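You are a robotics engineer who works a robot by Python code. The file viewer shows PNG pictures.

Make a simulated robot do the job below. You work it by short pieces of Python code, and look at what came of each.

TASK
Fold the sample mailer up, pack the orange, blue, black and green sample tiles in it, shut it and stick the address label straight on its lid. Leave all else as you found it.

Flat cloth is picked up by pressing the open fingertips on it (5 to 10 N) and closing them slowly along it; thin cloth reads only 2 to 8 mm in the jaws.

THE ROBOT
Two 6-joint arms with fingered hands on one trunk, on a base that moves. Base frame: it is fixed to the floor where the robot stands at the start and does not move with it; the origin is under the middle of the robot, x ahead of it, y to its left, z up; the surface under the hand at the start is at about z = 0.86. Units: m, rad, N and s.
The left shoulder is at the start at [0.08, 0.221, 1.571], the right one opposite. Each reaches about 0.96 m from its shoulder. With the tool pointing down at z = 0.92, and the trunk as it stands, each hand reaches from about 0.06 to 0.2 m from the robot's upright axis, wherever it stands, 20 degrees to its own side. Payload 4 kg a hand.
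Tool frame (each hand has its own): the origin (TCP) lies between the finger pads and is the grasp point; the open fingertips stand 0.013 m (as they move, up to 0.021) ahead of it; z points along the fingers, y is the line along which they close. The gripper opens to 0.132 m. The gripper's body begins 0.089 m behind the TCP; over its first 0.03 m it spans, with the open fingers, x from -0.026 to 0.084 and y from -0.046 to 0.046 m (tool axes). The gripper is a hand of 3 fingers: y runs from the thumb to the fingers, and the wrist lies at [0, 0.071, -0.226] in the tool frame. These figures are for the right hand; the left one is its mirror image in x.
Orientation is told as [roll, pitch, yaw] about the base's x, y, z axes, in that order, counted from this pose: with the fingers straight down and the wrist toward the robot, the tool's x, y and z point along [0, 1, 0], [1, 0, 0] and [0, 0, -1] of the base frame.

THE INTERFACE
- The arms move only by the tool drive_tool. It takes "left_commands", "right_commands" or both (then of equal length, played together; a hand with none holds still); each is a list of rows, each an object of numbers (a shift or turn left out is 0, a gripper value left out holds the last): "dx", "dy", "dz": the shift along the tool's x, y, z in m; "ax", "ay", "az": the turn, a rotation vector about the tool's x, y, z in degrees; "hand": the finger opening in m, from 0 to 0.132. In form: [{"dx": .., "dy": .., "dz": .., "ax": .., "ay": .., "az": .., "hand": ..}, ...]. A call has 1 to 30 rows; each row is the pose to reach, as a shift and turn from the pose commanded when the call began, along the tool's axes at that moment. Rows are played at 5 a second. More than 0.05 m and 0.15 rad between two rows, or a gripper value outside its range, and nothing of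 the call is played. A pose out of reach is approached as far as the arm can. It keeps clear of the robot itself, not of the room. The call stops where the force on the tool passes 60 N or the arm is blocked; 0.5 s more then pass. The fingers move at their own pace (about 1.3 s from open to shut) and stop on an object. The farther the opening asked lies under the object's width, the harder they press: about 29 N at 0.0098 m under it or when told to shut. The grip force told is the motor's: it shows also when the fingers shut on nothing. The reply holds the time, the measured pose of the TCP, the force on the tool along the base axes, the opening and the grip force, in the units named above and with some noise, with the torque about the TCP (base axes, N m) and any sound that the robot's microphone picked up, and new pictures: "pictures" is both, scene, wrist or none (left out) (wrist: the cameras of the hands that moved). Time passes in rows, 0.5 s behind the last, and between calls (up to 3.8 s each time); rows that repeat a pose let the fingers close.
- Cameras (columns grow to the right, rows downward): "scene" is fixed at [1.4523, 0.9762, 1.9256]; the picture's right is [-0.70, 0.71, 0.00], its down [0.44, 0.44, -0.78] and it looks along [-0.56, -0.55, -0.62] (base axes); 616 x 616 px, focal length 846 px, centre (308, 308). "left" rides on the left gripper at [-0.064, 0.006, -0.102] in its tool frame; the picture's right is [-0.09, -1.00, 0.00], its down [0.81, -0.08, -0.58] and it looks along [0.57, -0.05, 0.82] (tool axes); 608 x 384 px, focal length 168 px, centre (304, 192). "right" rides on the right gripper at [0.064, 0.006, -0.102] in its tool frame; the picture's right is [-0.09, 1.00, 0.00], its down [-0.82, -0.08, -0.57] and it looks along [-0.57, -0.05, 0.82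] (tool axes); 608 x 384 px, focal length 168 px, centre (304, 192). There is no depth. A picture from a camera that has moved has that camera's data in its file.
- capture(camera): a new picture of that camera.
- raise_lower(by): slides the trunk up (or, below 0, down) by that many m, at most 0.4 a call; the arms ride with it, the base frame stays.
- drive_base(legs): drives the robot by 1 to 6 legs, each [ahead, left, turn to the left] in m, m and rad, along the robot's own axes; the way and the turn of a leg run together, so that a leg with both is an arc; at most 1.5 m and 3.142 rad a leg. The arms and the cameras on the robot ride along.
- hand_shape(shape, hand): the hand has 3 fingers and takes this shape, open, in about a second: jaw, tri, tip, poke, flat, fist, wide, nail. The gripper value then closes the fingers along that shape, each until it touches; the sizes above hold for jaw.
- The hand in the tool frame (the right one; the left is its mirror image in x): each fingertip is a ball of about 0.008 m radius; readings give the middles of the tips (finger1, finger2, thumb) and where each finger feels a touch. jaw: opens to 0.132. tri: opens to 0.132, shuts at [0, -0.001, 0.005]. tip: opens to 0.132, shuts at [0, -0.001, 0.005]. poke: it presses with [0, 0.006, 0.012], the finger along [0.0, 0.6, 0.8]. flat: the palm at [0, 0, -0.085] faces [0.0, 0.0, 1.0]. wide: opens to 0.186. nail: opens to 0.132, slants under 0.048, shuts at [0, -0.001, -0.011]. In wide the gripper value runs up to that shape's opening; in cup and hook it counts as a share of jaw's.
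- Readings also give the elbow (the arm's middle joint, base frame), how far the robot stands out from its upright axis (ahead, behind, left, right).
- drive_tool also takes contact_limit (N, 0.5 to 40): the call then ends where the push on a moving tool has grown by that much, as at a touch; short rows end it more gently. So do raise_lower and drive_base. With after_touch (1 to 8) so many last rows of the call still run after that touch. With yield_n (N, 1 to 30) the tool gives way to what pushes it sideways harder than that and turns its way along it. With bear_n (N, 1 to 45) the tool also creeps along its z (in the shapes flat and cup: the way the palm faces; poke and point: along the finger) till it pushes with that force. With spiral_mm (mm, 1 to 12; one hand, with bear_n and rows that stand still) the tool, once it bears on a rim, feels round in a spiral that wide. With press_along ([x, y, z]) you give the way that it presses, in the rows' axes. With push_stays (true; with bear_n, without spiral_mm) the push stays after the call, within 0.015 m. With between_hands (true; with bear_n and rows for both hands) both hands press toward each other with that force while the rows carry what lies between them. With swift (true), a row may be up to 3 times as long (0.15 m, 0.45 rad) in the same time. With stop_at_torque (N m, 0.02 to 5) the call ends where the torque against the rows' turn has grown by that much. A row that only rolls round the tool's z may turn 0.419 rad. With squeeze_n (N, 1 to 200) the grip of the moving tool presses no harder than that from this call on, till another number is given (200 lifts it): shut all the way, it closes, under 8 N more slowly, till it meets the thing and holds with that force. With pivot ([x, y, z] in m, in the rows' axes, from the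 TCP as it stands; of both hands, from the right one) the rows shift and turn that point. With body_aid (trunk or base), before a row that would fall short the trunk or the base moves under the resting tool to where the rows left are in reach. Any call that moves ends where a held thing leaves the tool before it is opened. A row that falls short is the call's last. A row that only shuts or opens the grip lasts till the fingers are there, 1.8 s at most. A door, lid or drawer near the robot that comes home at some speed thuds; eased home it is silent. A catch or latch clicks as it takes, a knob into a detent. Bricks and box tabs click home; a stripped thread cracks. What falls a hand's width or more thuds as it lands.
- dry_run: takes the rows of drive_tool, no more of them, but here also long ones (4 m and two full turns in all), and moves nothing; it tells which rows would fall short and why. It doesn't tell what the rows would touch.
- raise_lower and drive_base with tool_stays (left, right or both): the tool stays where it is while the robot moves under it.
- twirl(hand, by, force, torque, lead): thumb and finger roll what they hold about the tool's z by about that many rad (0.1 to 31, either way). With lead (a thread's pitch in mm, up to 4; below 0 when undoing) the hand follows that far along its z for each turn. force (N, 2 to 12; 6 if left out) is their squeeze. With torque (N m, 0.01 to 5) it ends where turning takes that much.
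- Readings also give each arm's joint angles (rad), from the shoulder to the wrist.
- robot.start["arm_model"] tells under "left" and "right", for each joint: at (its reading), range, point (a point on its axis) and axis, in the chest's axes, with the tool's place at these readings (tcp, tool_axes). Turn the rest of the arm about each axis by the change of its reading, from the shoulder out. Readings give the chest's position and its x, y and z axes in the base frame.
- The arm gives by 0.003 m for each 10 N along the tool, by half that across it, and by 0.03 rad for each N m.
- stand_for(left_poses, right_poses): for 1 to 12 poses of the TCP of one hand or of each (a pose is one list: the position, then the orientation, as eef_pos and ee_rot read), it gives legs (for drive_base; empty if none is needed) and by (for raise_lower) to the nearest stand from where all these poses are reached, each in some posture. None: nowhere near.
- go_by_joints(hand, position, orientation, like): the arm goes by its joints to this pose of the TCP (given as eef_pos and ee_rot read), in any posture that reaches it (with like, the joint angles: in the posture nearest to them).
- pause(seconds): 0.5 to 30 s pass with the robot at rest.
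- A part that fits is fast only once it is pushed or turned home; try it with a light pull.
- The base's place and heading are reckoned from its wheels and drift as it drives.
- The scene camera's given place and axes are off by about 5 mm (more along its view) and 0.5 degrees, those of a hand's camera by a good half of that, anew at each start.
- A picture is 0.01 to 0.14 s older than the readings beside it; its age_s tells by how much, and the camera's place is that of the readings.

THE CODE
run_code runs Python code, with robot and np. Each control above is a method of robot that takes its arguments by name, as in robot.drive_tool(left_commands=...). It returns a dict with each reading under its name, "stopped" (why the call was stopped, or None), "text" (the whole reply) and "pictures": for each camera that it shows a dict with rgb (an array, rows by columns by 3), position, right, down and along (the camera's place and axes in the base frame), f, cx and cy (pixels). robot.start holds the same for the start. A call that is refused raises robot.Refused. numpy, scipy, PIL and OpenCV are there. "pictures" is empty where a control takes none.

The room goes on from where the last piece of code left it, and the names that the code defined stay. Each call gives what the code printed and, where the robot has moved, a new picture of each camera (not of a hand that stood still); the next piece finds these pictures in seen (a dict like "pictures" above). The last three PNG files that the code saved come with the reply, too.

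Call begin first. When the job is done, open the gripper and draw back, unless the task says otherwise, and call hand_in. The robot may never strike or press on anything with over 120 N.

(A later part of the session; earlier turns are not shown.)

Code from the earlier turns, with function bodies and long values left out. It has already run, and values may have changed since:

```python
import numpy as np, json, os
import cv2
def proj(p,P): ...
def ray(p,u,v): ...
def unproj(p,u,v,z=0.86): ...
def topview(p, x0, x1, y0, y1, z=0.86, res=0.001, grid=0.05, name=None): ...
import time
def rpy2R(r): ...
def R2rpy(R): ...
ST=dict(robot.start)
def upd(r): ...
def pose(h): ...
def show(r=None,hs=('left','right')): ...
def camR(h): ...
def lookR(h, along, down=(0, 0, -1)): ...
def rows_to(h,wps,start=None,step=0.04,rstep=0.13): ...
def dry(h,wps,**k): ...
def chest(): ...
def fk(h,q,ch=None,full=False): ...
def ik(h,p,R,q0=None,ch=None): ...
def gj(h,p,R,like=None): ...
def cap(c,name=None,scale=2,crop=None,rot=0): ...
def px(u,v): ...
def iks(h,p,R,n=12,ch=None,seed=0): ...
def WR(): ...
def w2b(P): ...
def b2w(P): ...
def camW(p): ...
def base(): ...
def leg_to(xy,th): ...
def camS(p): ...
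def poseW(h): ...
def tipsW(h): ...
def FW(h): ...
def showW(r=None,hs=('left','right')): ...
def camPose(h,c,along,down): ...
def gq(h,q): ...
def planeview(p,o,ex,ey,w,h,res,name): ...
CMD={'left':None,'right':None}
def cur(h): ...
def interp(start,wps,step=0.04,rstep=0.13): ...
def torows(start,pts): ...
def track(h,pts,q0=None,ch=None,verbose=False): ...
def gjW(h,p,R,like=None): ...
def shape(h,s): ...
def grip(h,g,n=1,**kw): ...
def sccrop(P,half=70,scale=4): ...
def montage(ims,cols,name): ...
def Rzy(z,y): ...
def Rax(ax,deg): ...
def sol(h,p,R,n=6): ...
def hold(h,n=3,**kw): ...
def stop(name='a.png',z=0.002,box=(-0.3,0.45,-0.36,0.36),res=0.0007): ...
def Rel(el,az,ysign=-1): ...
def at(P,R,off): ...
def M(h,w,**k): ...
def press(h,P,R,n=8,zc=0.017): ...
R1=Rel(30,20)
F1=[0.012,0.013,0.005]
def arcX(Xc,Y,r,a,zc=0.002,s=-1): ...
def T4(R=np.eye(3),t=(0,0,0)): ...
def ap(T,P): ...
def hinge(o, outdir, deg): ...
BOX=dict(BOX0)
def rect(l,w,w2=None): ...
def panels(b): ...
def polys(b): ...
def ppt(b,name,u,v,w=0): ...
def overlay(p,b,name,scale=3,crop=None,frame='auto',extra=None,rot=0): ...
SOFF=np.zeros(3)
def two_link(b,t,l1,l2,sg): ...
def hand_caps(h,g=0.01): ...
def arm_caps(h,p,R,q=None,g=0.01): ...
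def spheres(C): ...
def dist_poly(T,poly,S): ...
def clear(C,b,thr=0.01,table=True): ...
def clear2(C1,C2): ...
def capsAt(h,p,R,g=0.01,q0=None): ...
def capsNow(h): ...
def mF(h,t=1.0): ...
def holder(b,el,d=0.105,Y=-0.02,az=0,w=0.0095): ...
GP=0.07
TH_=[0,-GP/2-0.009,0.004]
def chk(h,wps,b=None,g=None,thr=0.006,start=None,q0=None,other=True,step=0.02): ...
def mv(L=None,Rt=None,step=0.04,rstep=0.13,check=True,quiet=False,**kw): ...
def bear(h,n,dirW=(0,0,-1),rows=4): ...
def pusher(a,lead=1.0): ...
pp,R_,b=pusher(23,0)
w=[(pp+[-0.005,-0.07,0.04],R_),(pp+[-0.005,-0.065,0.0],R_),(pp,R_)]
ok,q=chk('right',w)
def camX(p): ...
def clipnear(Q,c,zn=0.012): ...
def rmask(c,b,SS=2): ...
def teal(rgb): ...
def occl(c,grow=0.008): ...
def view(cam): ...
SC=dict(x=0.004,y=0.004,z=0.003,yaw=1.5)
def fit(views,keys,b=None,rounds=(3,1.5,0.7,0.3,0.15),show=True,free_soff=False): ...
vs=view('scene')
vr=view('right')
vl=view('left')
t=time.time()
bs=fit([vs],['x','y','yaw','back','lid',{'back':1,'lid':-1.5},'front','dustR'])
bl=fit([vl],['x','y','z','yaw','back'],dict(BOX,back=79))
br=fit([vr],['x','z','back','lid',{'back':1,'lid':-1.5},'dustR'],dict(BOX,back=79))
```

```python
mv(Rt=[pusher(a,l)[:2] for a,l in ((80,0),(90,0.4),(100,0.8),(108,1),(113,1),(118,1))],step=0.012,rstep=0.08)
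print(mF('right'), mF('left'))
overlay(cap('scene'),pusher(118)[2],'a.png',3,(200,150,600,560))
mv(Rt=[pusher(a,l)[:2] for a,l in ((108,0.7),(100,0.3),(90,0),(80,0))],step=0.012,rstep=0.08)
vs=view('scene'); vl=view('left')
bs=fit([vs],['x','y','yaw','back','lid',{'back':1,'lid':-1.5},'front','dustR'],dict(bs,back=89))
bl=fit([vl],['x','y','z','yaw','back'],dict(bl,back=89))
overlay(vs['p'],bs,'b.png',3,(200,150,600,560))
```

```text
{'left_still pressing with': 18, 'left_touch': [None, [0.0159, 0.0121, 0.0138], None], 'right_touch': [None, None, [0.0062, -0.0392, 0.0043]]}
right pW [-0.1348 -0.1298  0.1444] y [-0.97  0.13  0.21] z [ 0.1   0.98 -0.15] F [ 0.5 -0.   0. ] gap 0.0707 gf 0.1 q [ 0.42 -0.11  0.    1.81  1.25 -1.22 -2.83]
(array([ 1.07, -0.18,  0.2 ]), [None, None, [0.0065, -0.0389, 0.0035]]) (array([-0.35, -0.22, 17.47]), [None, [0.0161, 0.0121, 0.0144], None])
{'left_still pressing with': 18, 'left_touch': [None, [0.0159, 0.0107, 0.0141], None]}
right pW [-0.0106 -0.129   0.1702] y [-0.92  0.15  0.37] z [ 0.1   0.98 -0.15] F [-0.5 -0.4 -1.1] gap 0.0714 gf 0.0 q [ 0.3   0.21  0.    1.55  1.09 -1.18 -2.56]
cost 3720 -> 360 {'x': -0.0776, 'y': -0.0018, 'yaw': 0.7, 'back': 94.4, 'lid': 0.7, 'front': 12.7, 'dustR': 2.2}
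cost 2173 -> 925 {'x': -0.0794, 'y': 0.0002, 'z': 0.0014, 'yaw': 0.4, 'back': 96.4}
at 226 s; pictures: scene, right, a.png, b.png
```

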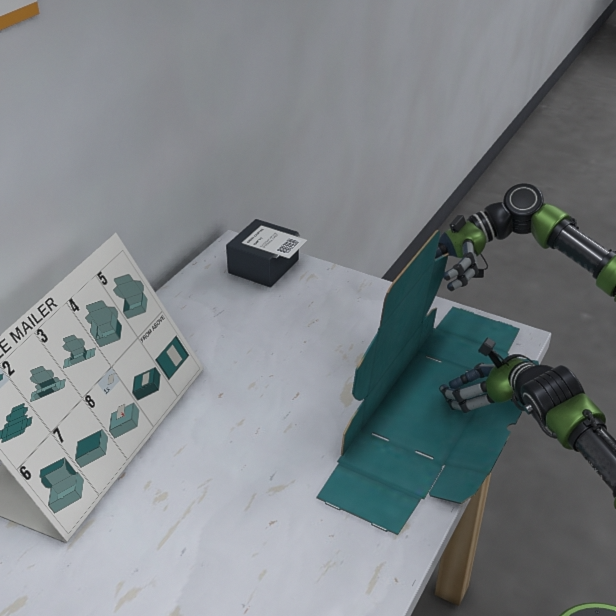

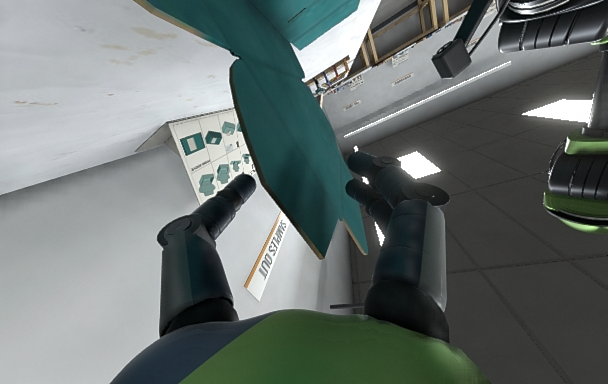

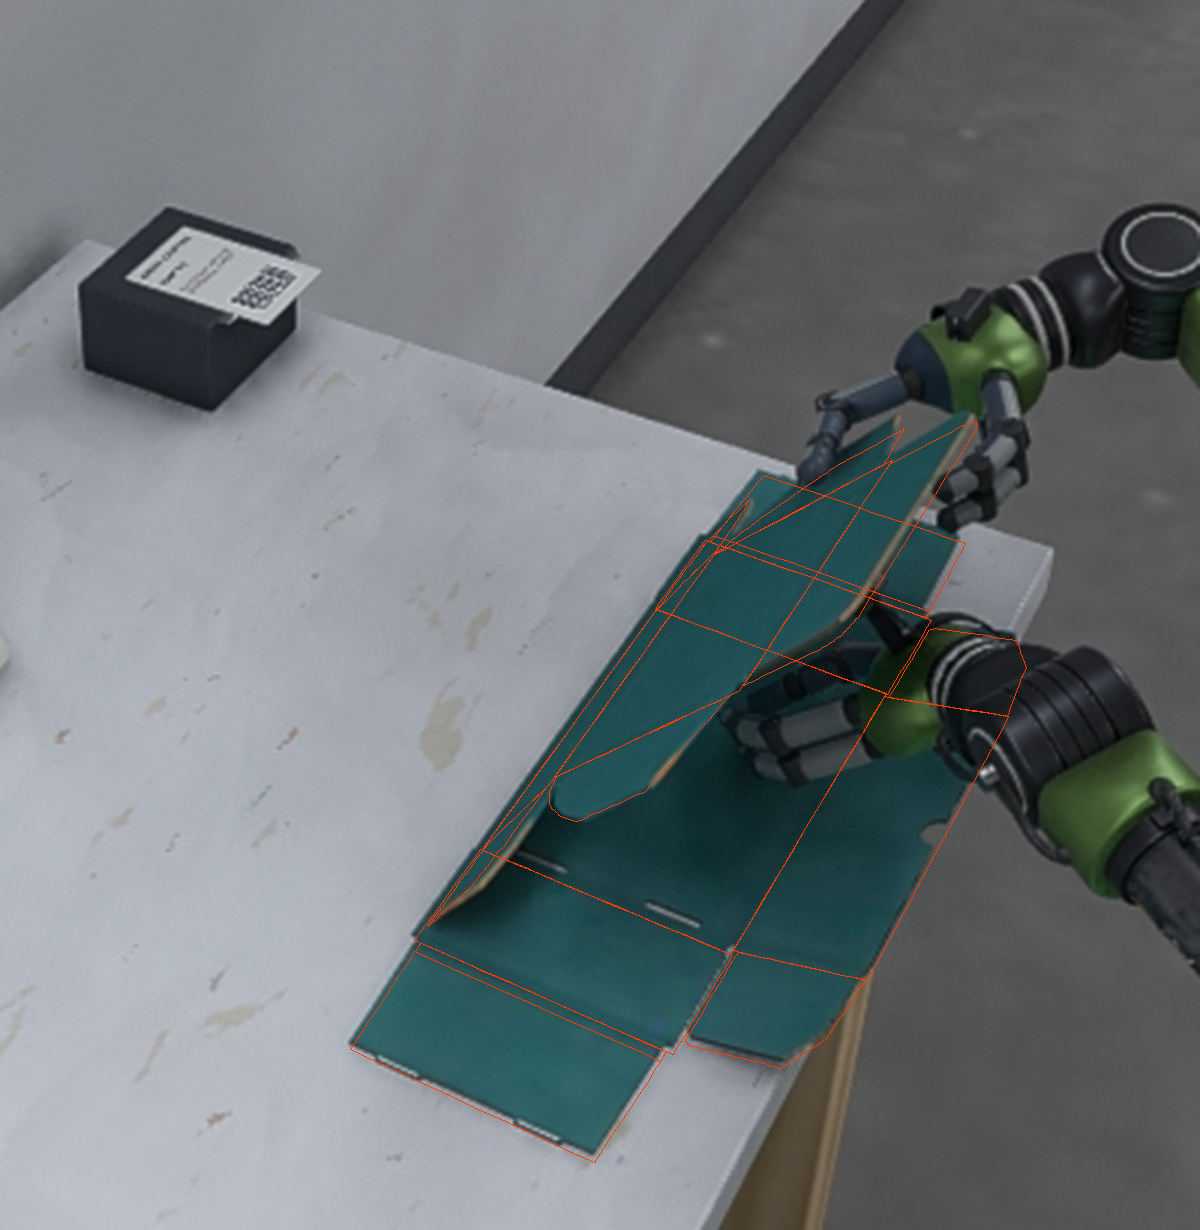

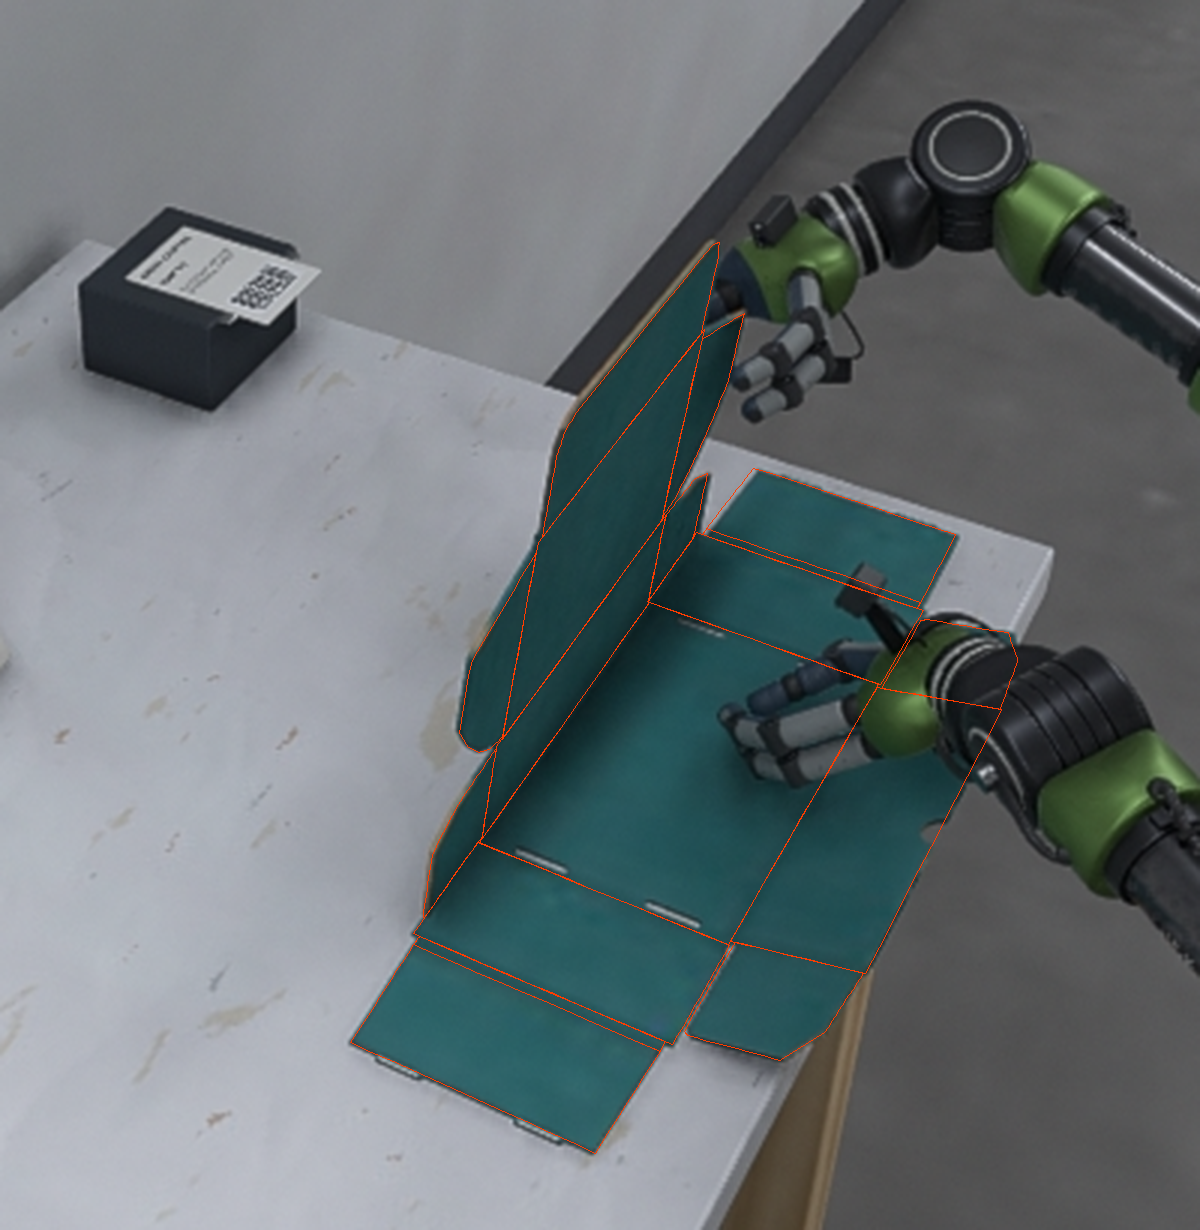

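```python
BOX.update(x=-0.077,y=0.001,yaw=0.5,back=95,lid=0,front=13,z=0.0015)
def puller(a,lead=1.0):
    b=dict(BOX,back=a,lid=-13*lead,dustR=-7*lead)
    P=ppt(b,'dustR',0.025,0.08,0.009)
    ra=np.radians(np.clip(a-13*lead,45,72))
    R_=Rzy([0.1,1,-0.15],[-np.sin(ra),0,np.cos(ra)])
    return at(P,R_,[0,GP/2+0.008,0.005]),R_,b
ws=[puller(a,l)[:2] for a,l in ((97,0),(88,0.3),(80,0.6),(70,1))]
chk('right',ws,b=dict(BOX,back=60,lid=-13))
mv(Rt=ws,step=0.012,rstep=0.08); print(mF('right'))
vs=view('scene'); b1=fit([vs],['back','lid',{'back':1,'lid':-1.5},'dustR'],dict(bs,back=70,lid=-13,dustR=-7))
mv(Rt=[puller(a,l)[:2] for a,l in ((80,0.6),(88,0.3),(100,0))],step=0.012,rstep=0.08)
vs=view('scene'); vl=view('left')
bs=fit([vs],['x','y','yaw','back','lid',{'back':1,'lid':-1.5},'front','dustR'],dict(bs,back=91))
bl=fit([vl],['x','y','z','yaw','back'],dict(bl,back=91))
```

```text
right ikerr 0.0 jump 0.11 qend [ 0.26  0.6   0.    0.84  1.1  -1.06 -2.67] hits {'dustR': ('tmid', -0.01, '5/9')} other ('ftip', 'cam', 0.116)
{'left_still pressing with': 18, 'left_touch': [None, [0.0161, 0.012, 0.0137], None], 'right_touch': [None, [-0.0121, 0.0358, 0.0077], None]}
right pW [ 0.1011 -0.1457  0.1221] y [-0.83  0.16  0.53] z [ 0.1   0.98 -0.15] F [-0.5  0.7 -0.1] gap 0.0715 gf 0.0 q [ 0.27  0.59  0.    0.86  1.1  -1.07 -2.66]
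(array([-0.39,  0.4 ,  0.4 ]), [None, [-0.0116, 0.0348, 0.0063], None])
cost 936 -> 329 {'back': 62.6, 'lid': -3.8, 'dustR': 1.5}
{'left_still pressing with': 18, 'left_touch': [None, [0.0158, 0.0126, 0.0141], None]}
right pW [ 0.0041 -0.1443  0.1422] y [-0.95  0.14  0.29] z [ 0.1   0.98 -0.15] F [-0.2  0.9  0.6] gap 0.0715 gf 0.1 q [ 0.33  0.26  0.    1.39  1.2  -1.13 -2.77]
cost 5696 -> 273 {'x': -0.0776, 'y': -0.0018, 'yaw': 0.7, 'back': 75.2, 'lid': -4.2, 'front': 12.7, 'dustR': 0.8}
cost 2548 -> 940 {'x': -0.0794, 'y': 0.0002, 'z': 0.001, 'yaw': 0.4, 'back': 75.7}
at 233 s; pictures: scene, right
```

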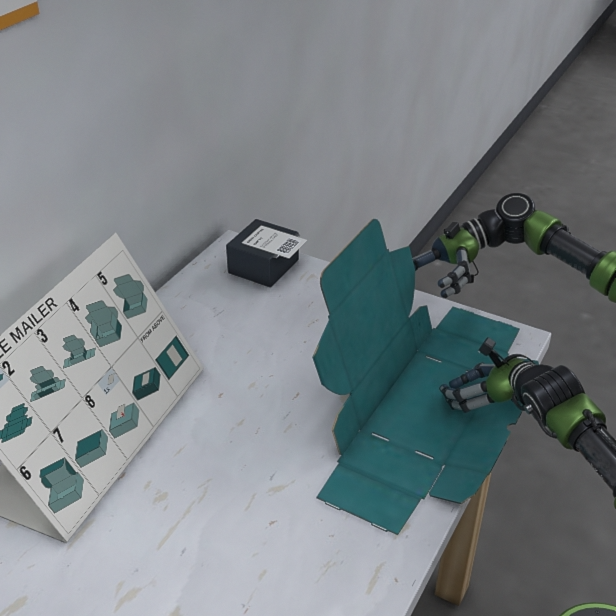

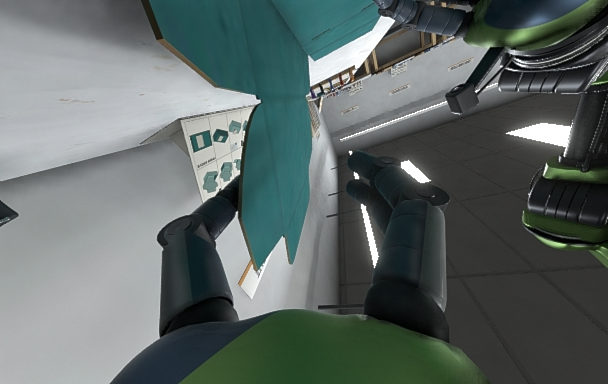

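```python
def meas(keys,b,cams=('scene',),**k):
    return fit([view(c) for c in cams],keys,b,**k)
KB=['back','lid',{'back':1,'lid':-1.5},'dustR']
BOX.update(back=75,lid=-4)
def cycle(a,t=1.0):
    global bs
    mv(Rt=[pusher(x,l)[:2] for x,l in ((80,0),(90,0.4),(100,0.8),(a,1))],step=0.012,rstep=0.08,quiet=True)
    print('held',mF('right',t)); meas(KB,dict(bs,back=a,lid=12,dustR=7)); print(fit([view('left')],['back'],dict(bl,back=a,lid=12),show=False)['back'])
    mv(Rt=[pusher(x,l)[:2] for x,l in ((100,0.3),(90,0),(78,0))],step=0.012,rstep=0.08,quiet=True)
    print('free'); bs=meas(KB,dict(bs,back=a-25,lid=0,dustR=0)); print(fit([view('left')],['back'],dict(bl,back=a-25),show=False)['back'])
cycle(106)
```

```text
held (array([1.19, 0.31, 0.4 ]), [None, None, [0.0051, -0.0374, 0.0031]])
cost 1285 -> 462 {'back': 175.5, 'lid': -63.2, 'dustR': 9.1}
111.4
free
cost 3081 -> 356 {'back': 85.6, 'lid': 0.4, 'dustR': 1.8}
87.3
at 240 s; pictures: scene, right
```

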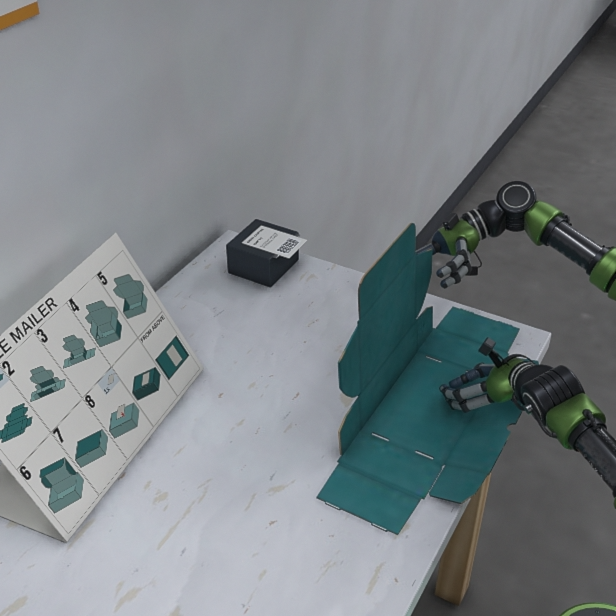

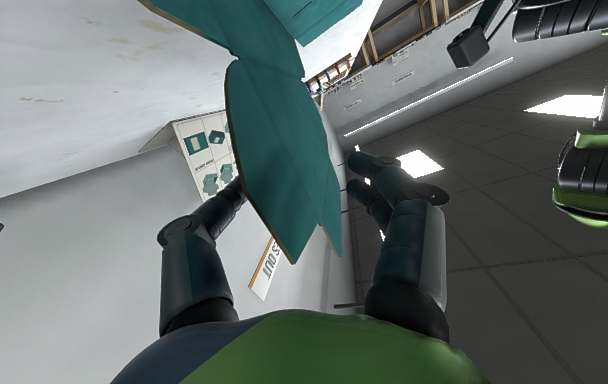

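```python
cycle(108.5)
```

```text
held (array([ 0.76, -0.11,  0.11]), [None, None, [0.0047, -0.0372, 0.0035]])
cost 1200 -> 607 {'back': 118.8, 'lid': -8.6, 'dustR': 12.7}
113.99999999999999
free
cost 2064 -> 371 {'back': 86.5, 'lid': 0.0, 'dustR': 1.6}
87.8
at 246 s; pictures: scene
```

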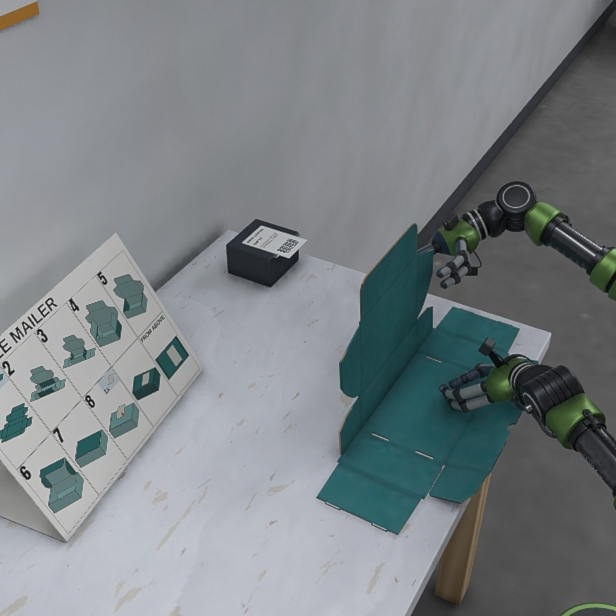

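```python
cycle(111.5)
r=upd(robot.pause(seconds=5)); bs=meas(KB,bs); print(fit([view('left')],['back'],dict(bl,back=90),show=False)['back'])
```

```text
held (array([ 0.81, -0.41, -0.28]), [None, None, [0.0055, -0.0385, 0.0045]])
cost 889 -> 618 {'back': 130.1, 'lid': -22.5, 'dustR': 19.0}
116.39999999999999
free
cost 1581 -> 355 {'back': 88.1, 'lid': 1.0, 'dustR': 2.5}
90.60000000000001
cost 357 -> 357 {'back': 88.1, 'lid': 1.0, 'dustR': 2.5}
90.3
at 258 s; pictures: scene
```

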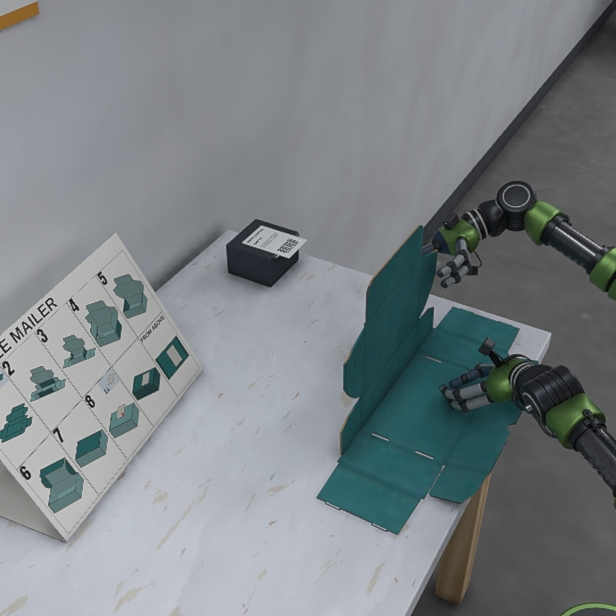

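```python
BOX.update(x=-0.078,y=0.001,yaw=0.5,back=89.5,lid=0,front=13,z=0.0015,dustR=1)
def Rtilt(tx,ty,roll):
    # wrist leans toward -X by tx and toward +Y by ty; roll = heading of tool y (deg from +X)
    z=np.array([np.tan(np.radians(tx)),-np.tan(np.radians(ty)),-1]); return Rzy(z,[np.cos(np.radians(roll)),np.sin(np.radians(roll)),0])
def low_tip(R_,g=0.01):
    T=np.array([[0.012,g/2+0.008,0.005],[-0.012,g/2+0.008,0.005],[0,-g/2-0.009,0.004]])@R_.T
    return T[T[:,2].argmin()]
def minclear(C,b,skip=()):
    S,nm=spheres(C); best=(9,)
    for k,(T,poly) in panels(b).items():
        if k in skip: continue
        d=dist_poly(T,poly,S); i=d.argmin()
        if d[i]<best[0]: best=(round(float(d[i]),3),k,nm[i])
    return best
res=[]
for X in (-0.06,-0.07,-0.08):
 for tx in (0,8,16):
  for ty in (0,15,30):
   for roll in (45,70,90,110,135,160,-90,-120,-60):
    R_=Rtilt(tx,ty,roll); pp=np.array([X,0.04,0.013])-[0,0,low_tip(R_)[2]]
    C=arm_caps('left',pp,R_); m=min(minclear(C,dict(BOX,front=a),('base','oL','oR')) for a in (90,119))
    res.append((m,X,tx,ty,roll,pp,R_))
res.sort(key=lambda r:-r[0][0])
for m,X,tx,ty,roll,pp,R_ in res[:25]:
    C,q,e=capsAt('left',pp,R_,q0=[-0.3,0.3,0,1.4,0.6*np.sign(roll),-1.4,np.radians(roll)]); print(m,X,tx,ty,roll,q.round(2),round(e,4),min(minclear(C,dict(BOX,front=a),('base','oL','oR')) for a in (90,119)))
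```

```text
(0.022, 'front', 'fprox') -0.07 0 0 -90 [-0.51  0.46  0.    1.23 -0.66 -1.97 -1.25] 0.0 (0.009, 'tuck', 'wrist')
(0.022, 'front', 'fprox') -0.07 0 15 -90 [-0.41  0.38  0.    1.38 -0.42 -1.91 -1.29] 0.0 (0.009, 'tuck', 'wrist')
(0.021, 'front', 'cam') -0.06 8 0 -90 [-0.53  0.4   0.    1.31 -0.7  -1.91 -1.18] 0.0 (0.021, 'front', 'cam')
(0.019, 'front', 'cam') -0.07 0 30 -90 [-0.3   0.32  0.    1.46 -0.17 -1.83 -1.33] 0.0 (0.008, 'tuck', 'wrist')
(0.018, 'lid', 'palm') -0.06 0 0 -90 [-0.51  0.49  0.    1.18 -0.66 -1.96 -1.25] 0.0 (-0.001, 'tuck', 'wrist')
(0.017, 'lid', 'palm') -0.06 0 15 -90 [-0.4   0.41  0.    1.34 -0.42 -1.9  -1.29] 0.0 (-0.001, 'tuck', 'wrist')
(0.017, 'lid', 'palm') -0.06 0 30 -90 [-0.29  0.35  0.    1.42 -0.17 -1.82 -1.33] 0.0 (-0.002, 'tuck', 'wrist')
(0.017, 'front', 'cam') -0.06 8 15 -90 [-0.43  0.32  0.    1.46 -0.47 -1.82 -1.24] 0.0 (0.017, 'front', 'cam')
(0.016, 'tuck', 'flange') -0.06 8 0 -60 [-0.48  0.45  0.    1.21 -0.49 -2.01 -0.72] 0.0271 (0.003, 'tuck', 'wrist')
(0.015, 'tuck', 'flange') -0.06 8 15 -60 [-0.38  0.39  0.    1.35 -0.27 -2.01 -0.78] 0.0125 (-0.0, 'tuck', 'wrist')
(0.014, 'front', 'fprox') -0.07 8 0 -90 [-0.54  0.37  0.    1.35 -0.7  -1.93 -1.18] 0.0 (0.014, 'front', 'fprox')
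(0.014, 'front', 'cam') -0.07 8 15 -90 [-0.44  0.3   0.    1.5  -0.47 -1.83 -1.23] 0.0 (0.014, 'front', 'cam')
(0.014, 'front', 'fmid') -0.08 0 30 -90 [-0.3   0.3   0.    1.5  -0.17 -1.84 -1.33] 0.0 (0.014, 'front', 'fmid')
(0.013, 'lid', 'palm') -0.06 0 0 -120 [-0.52  0.38  0.    1.35 -0.7  -1.68 -1.69] 0.0 (0.013, 'lid', 'palm')
(0.012, 'lid', 'palm') -0.06 0 15 -120 [-0.41  0.3   0.    1.49 -0.45 -1.6  -1.72] 0.0 (0.012, 'lid', 'palm')
(0.012, 'front', 'tprox') -0.06 16 30 -60 [-0.29  0.28  0.    1.51 -0.06 -1.91 -0.79] 0.0 (0.012, 'front', 'tprox')
(0.012, 'front', 'fprox') -0.08 0 0 -90 [-0.52  0.43  0.    1.27 -0.66 -1.99 -1.25] 0.0 (0.012, 'front', 'fprox')
(0.012, 'front', 'fprox') -0.08 0 15 -90 [-0.42  0.35  0.    1.42 -0.42 -1.93 -1.29] 0.0 (0.012, 'front', 'fprox')
(0.011, 'front', 'fprox') -0.06 8 0 -120 [-0.55  0.3   0.    1.45 -0.77 -1.62 -1.6 ] 0.0 (0.011, 'front', 'fprox')
(0.011, 'front', 'tprox') -0.06 16 15 -60 [-0.41  0.32  0.    1.47 -0.32 -1.98 -0.73] 0.0 (0.011, 'front', 'tprox')
(0.01, 'front', 'fprox') -0.06 8 15 -120 [-0.44  0.22  0.    1.58 -0.51 -1.51 -1.64] 0.0 (0.01, 'front', 'fprox')
(0.01, 'front', 'cam') -0.06 8 30 -90 [-0.31  0.26  0.    1.54 -0.21 -1.72 -1.3 ] 0.0 (0.01, 'front', 'cam')
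(0.01, 'tuck', 'flange') -0.06 8 30 -60 [-0.27  0.36  0.    1.39 -0.02 -2.   -0.82] 0.0 (-0.01, 'tuck', 'wrist')
(0.009, 'eFL', 'cam') -0.06 0 30 -120 [-0.29  0.24  0.    1.56 -0.17 -1.47 -1.79] 0.0 (0.009, 'eFL', 'cam')
(0.009, 'front', 'tprox') -0.07 8 30 -60 [-0.27  0.33  0.    1.43 -0.01 -2.01 -0.81] 0.0021 (0.001, 'tuck', 'wrist')
at 258 s; pictures: none, as the robot has not moved
```

```python
p0,R_=poseW('right')
mv(Rt=[(p0+[0.0,-0.09,0.0],R_),(p0+[-0.03,-0.17,0.04],R_,0.01)],step=0.03)
gjW('right',[-0.10,-0.30,0.2],Rel(35,10),like=[0.6,0,0,2,1.2,-1.7,0.8])
p0,R_=poseW('left'); CMD['left']=None
mv(L=[(p0+[0,0,0.01],R_),([-0.13,0.0,0.10],Rel(45,0,1)),([-0.13,0.2,0.15],Rel(55,0,1))],step=0.03)
RH=Rtilt(8,10,-90); PH=np.array([-0.06,0.06,0.013])-[0,0,low_tip(RH)[2]]
w=[([-0.14,0.22,0.16],Rtilt(35,0,r_)) for r_ in (60,30,0,-30,-60)]+[([-0.12,0.2,0.16],Rtilt(20,10,-90)),([-0.075,0.07,0.11],Rtilt(12,10,-90)),(PH+[0,0,0.03],RH)]
ok,q=chk('left',w)
```

```text
{'left_still pressing with': 18, 'left_touch': [None, [0.0154, 0.0126, 0.0137], None]}
right pW [-0.0262 -0.3006  0.2096] y [-0.91  0.15  0.38] z [ 0.1   0.98 -0.15] F [-0.3 -0.4  0. ] gap 0.0096 gf 0.1 q [ 0.63  0.39  0.    1.41  1.18 -1.5  -2.65]
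right pW [-0.0996 -0.2991  0.2005] y [ 0.17 -0.99 -0.  ] z [ 0.81  0.14 -0.57] F [-0.   0.7 -0.4] gap 0.0097 gf 0.1 q [ 0.64 -0.06  0.    2.17  1.18 -1.82  0.92]
left pW [-0.128   0.2037  0.1398] y [-0.  1. -0.] z [ 0.56 -0.   -0.83] F [-0.2  0.9  0.2] gap 0.0099 gf 0.0 q [ 0.13 -0.16  0.    2.27  0.78 -1.61  1.44]
left ikerr 0.0506 jump 0.09 qend [-0.43  0.33  0.    1.53 -0.57 -1.91 -1.3 ] hits {} other ('wrist', 'tprox', 0.228)
at 268 s; pictures: scene, right, left
```

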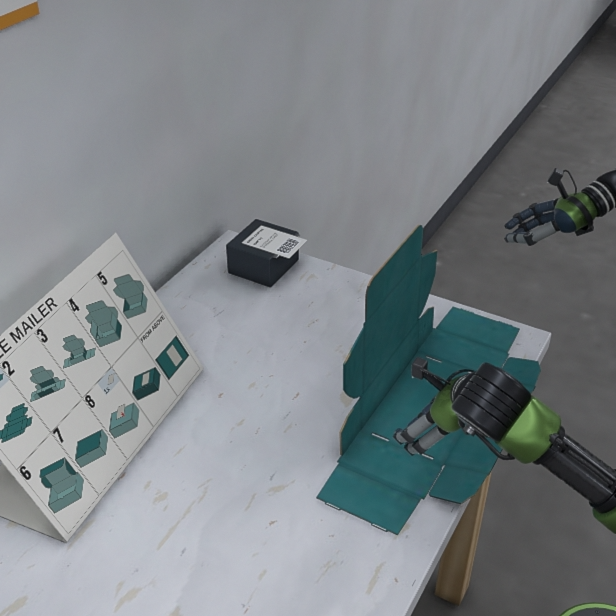

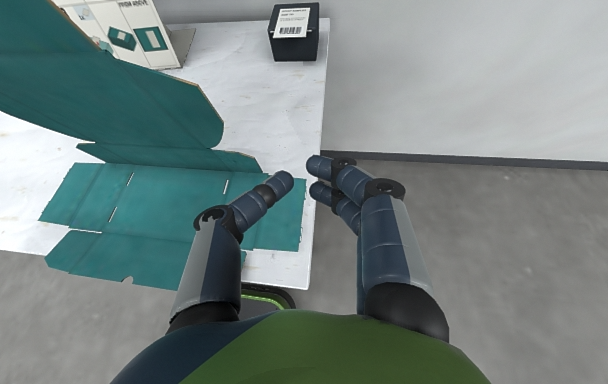

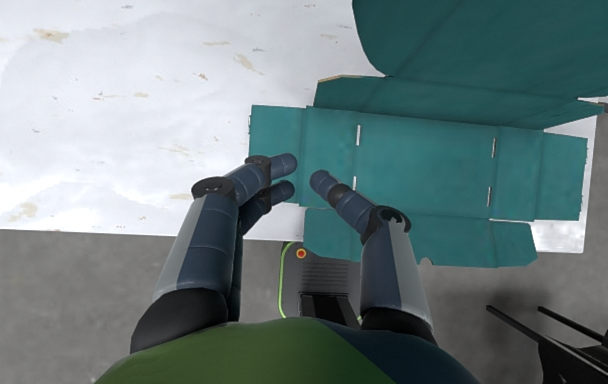

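```python
def fkW(h,q):
    p,R=fk(h,q); return b2w(p),WR().T@R
def ikW(h,p,R,q0=None):
    q,e=ik(h,w2b(p),WR()@R,q0)
    if e>1e-3: print('ik miss',h,np.round(p,3),round(e,4),q.round(2))
    return q
def jw(h,qs,q0=None,dq=0.12):
    q=np.array(ST[h+'_joint angles'] if q0 is None else q0,float); out=[]
    for q1 in qs:
        q1=np.array(q1,float); n=max(1,int(np.ceil(np.abs(q1-q).max()/dq)))
        for i in range(1,n+1): out.append(fkW(h,q+(q1-q)*i/n))
        q=q1
    return out
def go(h,w,b=None,force=False,g=None,**k):
    ok,q=chk(h,w,b,g)
    if ok or force: return M(h,w,**k)
    raise RuntimeError('chk')
qa=ikW('left',[-0.11,0.14,0.13],Rtilt(28,10,-90),[-0.3,0.1,0,1.9,-0.5,-1.8,-1.3]); print(qa.round(2))
w=jw('left',[qa])+[([-0.075,0.07,0.09],Rtilt(14,10,-90)),(PH+[0,0,0.02],RH)]
ok,q=chk('left',w); print(np.round([x[0] for x in w],2))
```

```text
[-0.38  0.    0.    2.12 -0.7  -1.81 -1.35]
left ikerr 0.0 jump 0.09 qend [-0.43  0.33  0.    1.51 -0.56 -1.89 -1.28] hits {} other ('wrist', 'tprox', 0.226)
[[-0.12  0.21  0.14]
 [-0.11  0.21  0.15]
 [-0.1   0.21  0.15]
 [-0.1   0.21  0.15]
 [-0.09  0.21  0.15]
 [-0.08  0.21  0.16]
 [-0.08  0.2   0.16]
 [-0.07  0.2   0.16]
 [-0.07  0.19  0.17]
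 [-0.06  0.19  0.17]
 [-0.06  0.18  0.17]
 [-0.06  0.17  0.17]
 [-0.06  0.17  0.17]
 [-0.06  0.16  0.16]
 [-0.06  0.15  0.16]
 [-0.06  0.15  0.16]
 [-0.07  0.14  0.15]
 [-0.07  0.14  0.15]
 [-0.08  0.14  0.15]
 [-0.08  0.13  0.14]
 [-0.09  0.13  0.14]
 [-0.1   0.13  0.13]
 [-0.1   0.14  0.13]
 [-0.11  0.14  0.13]
 [-0.08  0.07  0.09]
 [-0.06  0.06  0.04]]
at 268 s; pictures: none, as the robot has not moved
```

```python
mv(L=w)
def touchdown(h,P,R_,n,over=0.012):
    M(h,[(np.array(P)+[0,0,0.007],R_)],quiet=True)
    r=M(h,[(np.array(P)-[0,0,over],R_)],step=0.003,contact_limit=2.5,quiet=True)
    return bear(h,n)
touchdown('left',PH,RH,28)
bs=meas(['x','y','yaw','back','front'],bs)
def fpush(a,u=0.058): return at(ppt(dict(BOX,front=a),'front',u,0.07,-0.0115),R1,F1),R1
w=[([-0.16,-0.16,0.17],Rel(32,15)),([-0.235,-0.075,0.10],R1),([-0.265,-0.065,0.03],R1),([-0.262,-0.065,-0.005],R1),fpush(6)]
ok,q=chk('right',w)
CLh=capsNow('left')
for a in (13,40,70,90,105,118):
    C,q,e=capsAt('right',*fpush(a),q0=q); print(a,q.round(2),round(e,4),clear(C,dict(BOX,front=a),0.005),clear2(C,CLh),minclear(CLh,dict(BOX,front=a),('base',)))
```

```text
left pW [-0.0594  0.0607  0.0301] y [-0.02 -0.99  0.17] z [ 0.12 -0.17 -0.98] F [0.4 0.4 0.5] gap 0.0099 gf 0.1 q [-0.44  0.32  0.    1.49 -0.56 -1.89 -1.27]
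stop: stopped in row 2 (left hand): the force on the tool changed by as much [(array([-0.06  ,  0.0602,  0.02  ]), array([-0.3, -1.1,  3.1]))]
left pW [-0.0589  0.0632  0.0184] y [-0.01 -0.99  0.16] z [ 0.13 -0.16 -0.98] F [-3.1  5.9 26.7] gap 0.0107 gf 0.1 q [-0.43  0.32  0.    1.45 -0.56 -1.85 -1.25]
cost 285 -> 272 {'x': -0.077, 'y': -0.0018, 'yaw': 0.7, 'back': 88.1, 'front': 12.1}
right ikerr 0.0 jump 0.07 qend [-0.09 -0.55  0.    1.87  1.26 -0.96  0.32] hits {'front': ('fmid', -0.003, '23/23'), 'table': ('ftip', -0.012, '23/23')} other ('tprox', 'fore2', 0.12)
13 [-0.09 -0.56  0.    1.89  1.25 -0.97  0.34] 0.0 {'front': ('fmid', -0.008), 'table': ('ftip', -0.005)} ('cam', 'fore2', 0.145) (0.027, 'oL', 'tmid')
40 [-0.09 -0.56  0.    1.98  1.2  -1.    0.43] 0.0 {'front': ('fmid', 0.001)} ('cam', 'fore', 0.13) (0.027, 'oL', 'tmid')
70 [-0.08 -0.52  0.    2.02  1.15 -1.04  0.52] 0.0 {'front': ('ftip', 0.002)} ('cam', 'fore', 0.115) (0.027, 'oL', 'tmid')
90 [-0.07 -0.47  0.    2.01  1.13 -1.07  0.56] 0.0 {'front': ('ftip', 0.002)} ('tmid', 'cam', 0.102) (0.019, 'front', 'cam')
105 [-0.06 -0.43  0.    1.99  1.12 -1.08  0.57] 0.0 {'front': ('ftip', 0.002)} ('tprox', 'cam', 0.094) (0.018, 'front', 'cam')
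118 [-0.06 -0.39  0.    1.96  1.12 -1.09  0.58] 0.0 {'front': ('ftip', 0.002)} ('tprox', 'cam', 0.088) (0.027, 'oL', 'tmid')
at 283 s; pictures: scene, left
```

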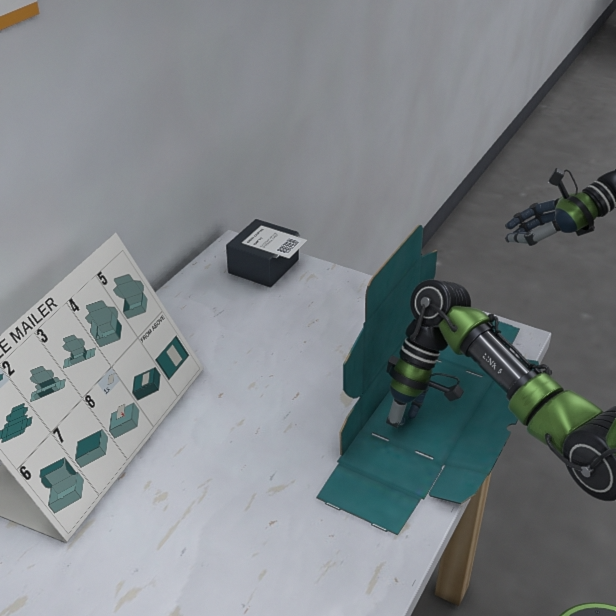

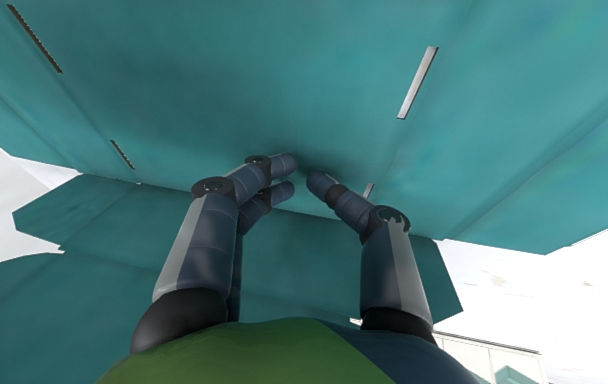

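```python
w=[([-0.16,-0.16,0.17],Rel(32,15)),([-0.235,-0.075,0.10],R1),([-0.265,-0.065,0.03],R1),([-0.262,-0.065,-0.02],R1),(at([-0.221,-0.068,-0.012],R1,F1),R1)]
go('right',w,step=0.03)
mv(Rt=[(at([-0.220,-0.068,0.015],R1,F1),R1)]+[fpush(a) for a in (35,45,55,65)],step=0.008)
print(mF('right'),mF('left'))
overlay(cap('scene'),dict(BOX,front=65),'a.png',3,(250,200,600,560))
```

```text
right ikerr 0.0 jump 0.07 qend [-0.11 -0.56  0.    1.85  1.28 -0.93  0.29] hits {} other ('tprox', 'fore2', 0.12)
NOT MOVED: right hand would fall short: row 7, 8, 9, 10, 11, 12, 13, 14, 15, 16, 17 (row 7: the arm would meet the robot's body; short by 0.025 m and 0.017 rad; another posture of the arm reaches the last pose; with body_aid the robot looks for a place from which the rows are in reach)
right fingertips at the last pose, as now bent (base frame): [[0.441, 0.5, 0.847], [0.434, 0.51, 0.826], [0.459, 0.521, 0.837]]
Traceback (most recent call last):
  File "code58", line 3, in <module>
    go('right',w,step=0.03)
    ~~^^^^^^^^^^^^^^^^^^^^^
  File "code56", line 17, in go
    if ok or force: return M(h,w,**k)
                           ~^^^^^^^^^
  File "code34", line 6, in M
    def M(h,w,**k): return mv(**{'L' if h=='left' else 'Rt':w},**k)
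                           ~~^^^^^^^^^^^^^^^^^^^^^^^^^^^^^^^^^^^^^^
  File "code43", line 16, in mv
    if 'fall short' in t: print('NOT MOVED:',t); raise RuntimeError('dry')
                                                 ^^^^^^^^^^^^^^^^^^^^^^^^^
RuntimeError: dry
at 283 s; pictures: scene
```

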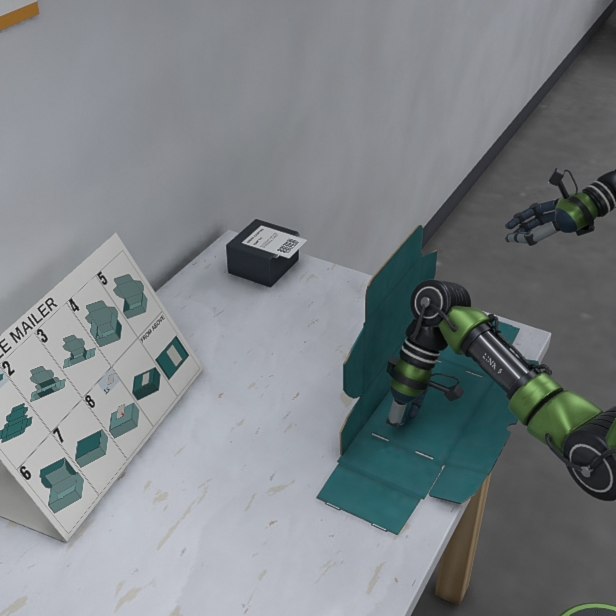

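```python
def dryW(h,w,step=0.03,verbose=False):
    P=interp(cur(h),w,step,0.13); n=len(P); idx=sorted(set(np.linspace(0,n-1,min(n,30)).round().astype(int))); P=[P[i] for i in idx]
    t=robot.dry_run(**{h+'_commands':torows(cur(h),P)})['text']; print(t.split('\n')[0][:200])
    if verbose: track(h,P,verbose=True)
    return 'fall short' not in t
dryW('right',w,verbose=True)
w2=[([-0.13,-0.16,0.15],Rel(32,0)),([-0.20,-0.07,0.11],Rel(30,5)),([-0.262,-0.062,0.04],Rel(30,12)),([-0.262,-0.062,-0.02],R1),(at([-0.221,-0.068,-0.012],R1,F1),R1)]
dryW('right',w2); chk('right',w2)
```

```text
right hand would fall short: row 7, 8, 9, 10, 11, 12, 13, 14, 15, 16, 17 (row 7: the arm would meet the robot's body; short by 0.025 m and 0.017 rad; another posture of the arm reaches the last pose; 
[-0.11  -0.276  0.196] [ 0.59 -0.11  0.    2.2   1.17 -1.77  0.9 ] 0.0
[-0.12  -0.253  0.191] [ 0.54 -0.17  0.    2.23  1.16 -1.74  0.88] 0.0
[-0.13  -0.23   0.185] [ 0.5  -0.22  0.    2.26  1.14 -1.7   0.86] 0.0
[-0.14  -0.206  0.18 ] [ 0.44 -0.28  0.    2.29  1.13 -1.65  0.85] 0.0
[-0.15  -0.183  0.175] [ 0.38 -0.34  0.    2.31  1.11 -1.59  0.83] 0.0
[-0.16 -0.16  0.17] [ 0.31 -0.39  0.    2.33  1.09 -1.52  0.82] 0.0
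[-0.175 -0.143  0.156] [ 0.27 -0.45  0.    2.32  1.09 -1.46  0.76] 0.0
[-0.19  -0.126  0.142] [ 0.21 -0.51  0.    2.31  1.1  -1.4   0.71] 0.0
[-0.205 -0.109  0.128] [ 0.15 -0.56  0.    2.29  1.1  -1.33  0.66] 0.0
[-0.22  -0.092  0.114] [ 0.08 -0.6   0.    2.27  1.11 -1.24  0.62] 0.0
[-0.235 -0.075  0.1  ] [-0.01 -0.64  0.    2.25  1.12 -1.15  0.59] 0.0
[-0.245 -0.072  0.077] [-0.03 -0.66  0.    2.19  1.15 -1.09  0.52] 0.0
[-0.255 -0.068  0.053] [-0.06 -0.68  0.    2.12  1.18 -1.03  0.45] 0.0
[-0.265 -0.065  0.03 ] [-0.1  -0.69  0.    2.06  1.23 -0.97  0.38] 0.0
[-0.264 -0.065  0.005] [-0.1  -0.66  0.    1.97  1.27 -0.96  0.31] 0.0
[-0.262 -0.065 -0.02 ] [-0.1  -0.63  0.    1.88  1.31 -0.94  0.24] 0.0
[-0.235 -0.059 -0.02 ] [-0.11 -0.56  0.    1.85  1.28 -0.93  0.29] 0.0
every row is in reach
right ikerr 0.0 jump 0.14 qend [-0.11 -0.56  0.    1.85  1.28 -0.93  0.29] hits {} other ('tprox', 'fore', 0.093)
at 283 s; pictures: scene
```

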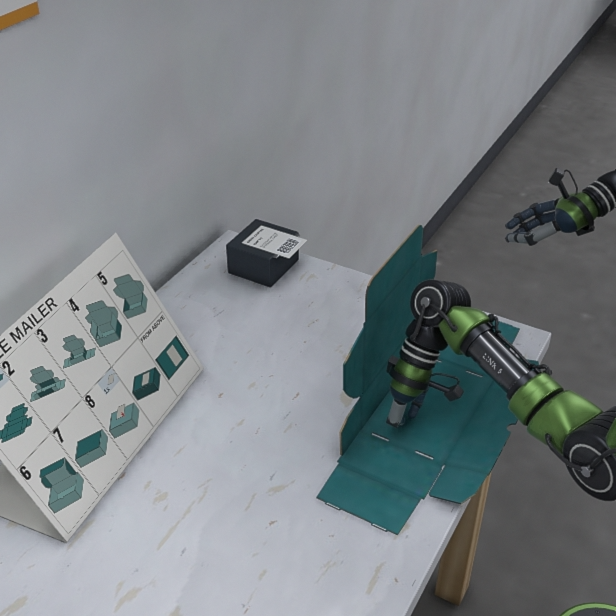

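```python
mv(Rt=w2,step=0.03)
mv(Rt=[(at([-0.220,-0.068,0.015],R1,F1),R1)]+[fpush(a) for a in (35,45,55,65)],step=0.008)
print(mF('right'),mF('left'))
overlay(cap('scene'),dict(BOX,front=65),'a.png',3,(250,200,600,560))
```

```text
{'left_still pressing with': 28, 'left_touch': [None, None, [-0.0048, -0.0147, 0.014]]}
right pW [-0.236  -0.0607 -0.0212] y [ 0.34 -0.94 -0.  ] z [ 0.81  0.3  -0.5 ] F [-0.9  0.1  0.2] gap 0.0097 gf 0.1 q [-0.1  -0.58  0.    1.86  1.29 -0.94  0.28]
{'left_still pressing with': 28, 'left_touch': [None, None, [-0.0056, -0.0147, 0.0141]], 'right_touch': [[0.0157, 0.0155, 0.012], None, None]}
right pW [-0.2031 -0.0634  0.0398] y [ 0.34 -0.94 -0.  ] z [ 0.81  0.29 -0.51] F [-4.4 -2.  -4.1] gap 0.0097 gf 0.0 q [-0.07 -0.54  0.    2.03  1.16 -1.04  0.5 ]
(array([-3.69, -1.17, -3.05]), [[0.0154, 0.0157, 0.0116], None, None]) (array([ 0.57, -2.9 , 27.71]), [None, None, [-0.0047, -0.0147, 0.0154]])
at 293 s; pictures: scene, right, left, a.png
```

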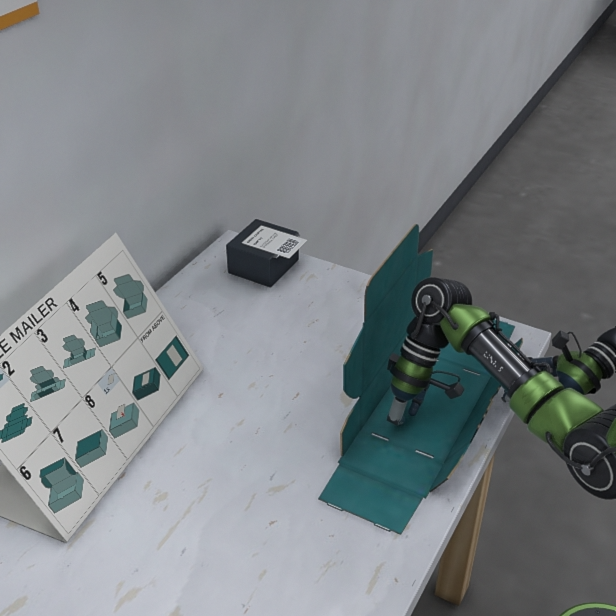

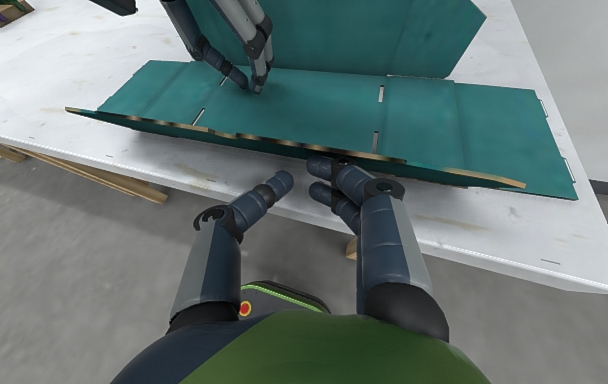

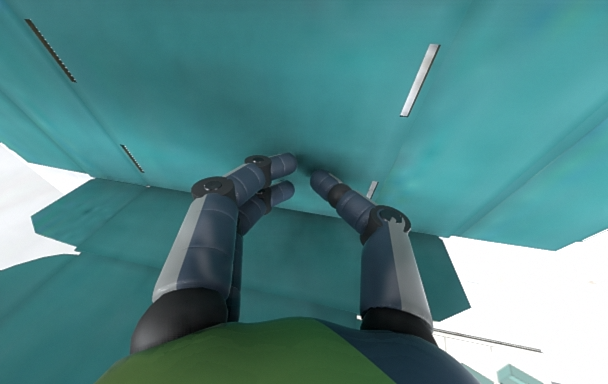

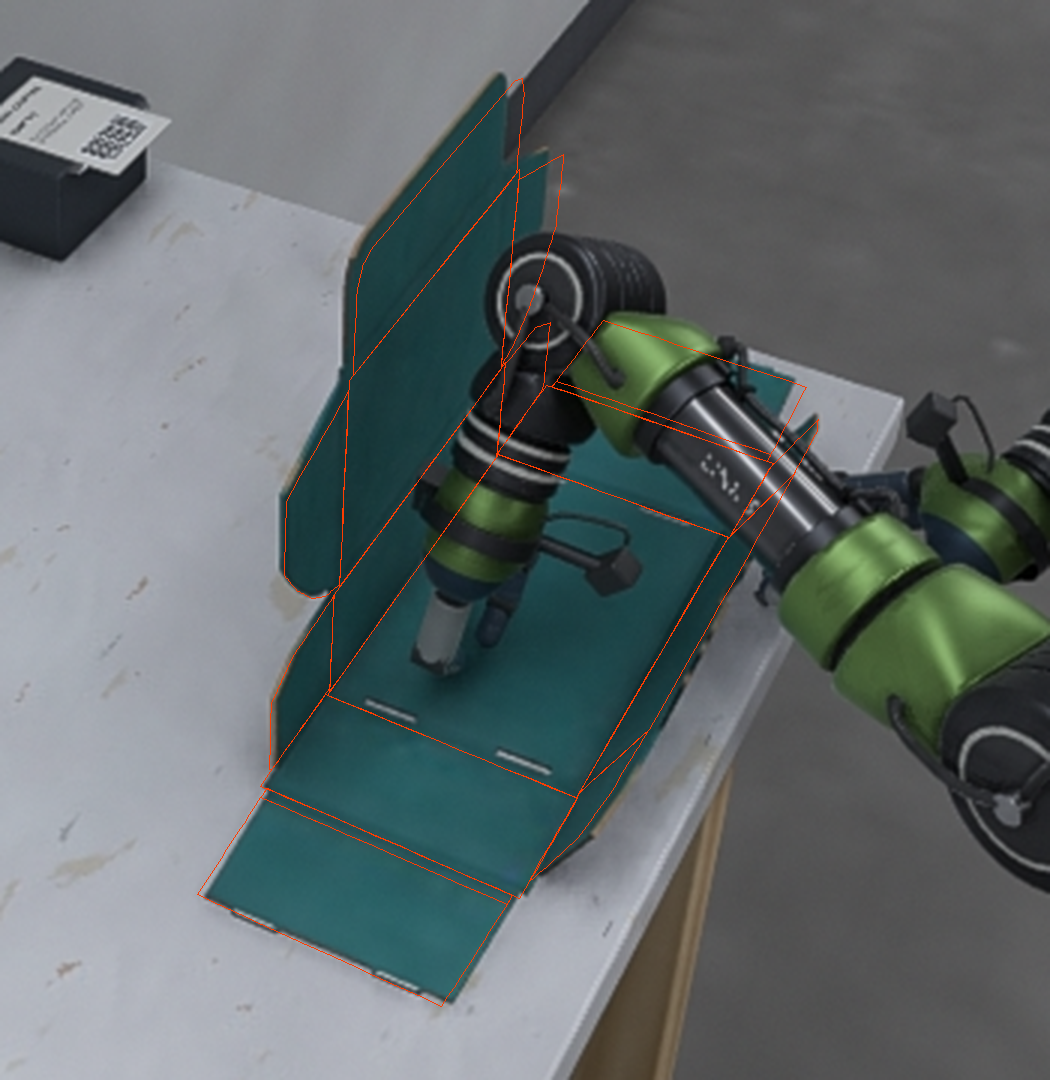

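```python
mv(Rt=[fpush(50,0.062),fpush(32,0.07)],step=0.01,quiet=True)
bs=meas(['x','y','yaw','back','front'],dict(bs,front=35))
br=meas(['x','y','z','yaw','back','front'],dict(BOX,front=35),('right',))
def fpush(a,u=0.058,v=-0.03): return at(ppt(dict(BOX,front=a),'front',u,v,-0.0115),R1,F1),R1
CLh=capsNow('left'); q=None
for a in (40,70,90,105,118):
    C,q,e=capsAt('right',*fpush(a),q0=q); print(a,q.round(2),round(e,4),clear(C,dict(BOX,front=a),0.005),clear2(C,CLh))
```

```text
cost 901 -> 253 {'x': -0.0764, 'y': -0.003, 'yaw': 1.6, 'back': 87.5, 'front': 39.5}
cost 5260 -> 3526 {'x': -0.0584, 'y': -0.0122, 'z': -0.0075, 'yaw': 0.9, 'back': 44.3, 'front': 32.0}
40 [-0.61 -0.47  0.    1.93  0.98 -0.56  0.82] 0.0 {'front': ('fmid', 0.001)} ('cam', 'fore2', 0.046)
70 [-0.55 -0.43  0.    1.97  0.93 -0.65  0.88] 0.0 {'front': ('ftip', 0.002)} ('cam', 'fore', 0.033)
90 [-0.51 -0.39  0.    1.97  0.92 -0.71  0.88] 0.0 {'front': ('ftip', 0.002)} ('cam', 'fore', 0.024)
105 [-0.48 -0.36  0.    1.95  0.93 -0.74  0.87] 0.0 {'front': ('ftip', 0.002)} ('cam', 'fore', 0.022)
118 [-0.45 -0.32  0.    1.91  0.95 -0.76  0.85] 0.0 {'front': ('ftip', 0.002)} ('cam', 'fore', 0.022)
at 295 s; pictures: scene, right
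```

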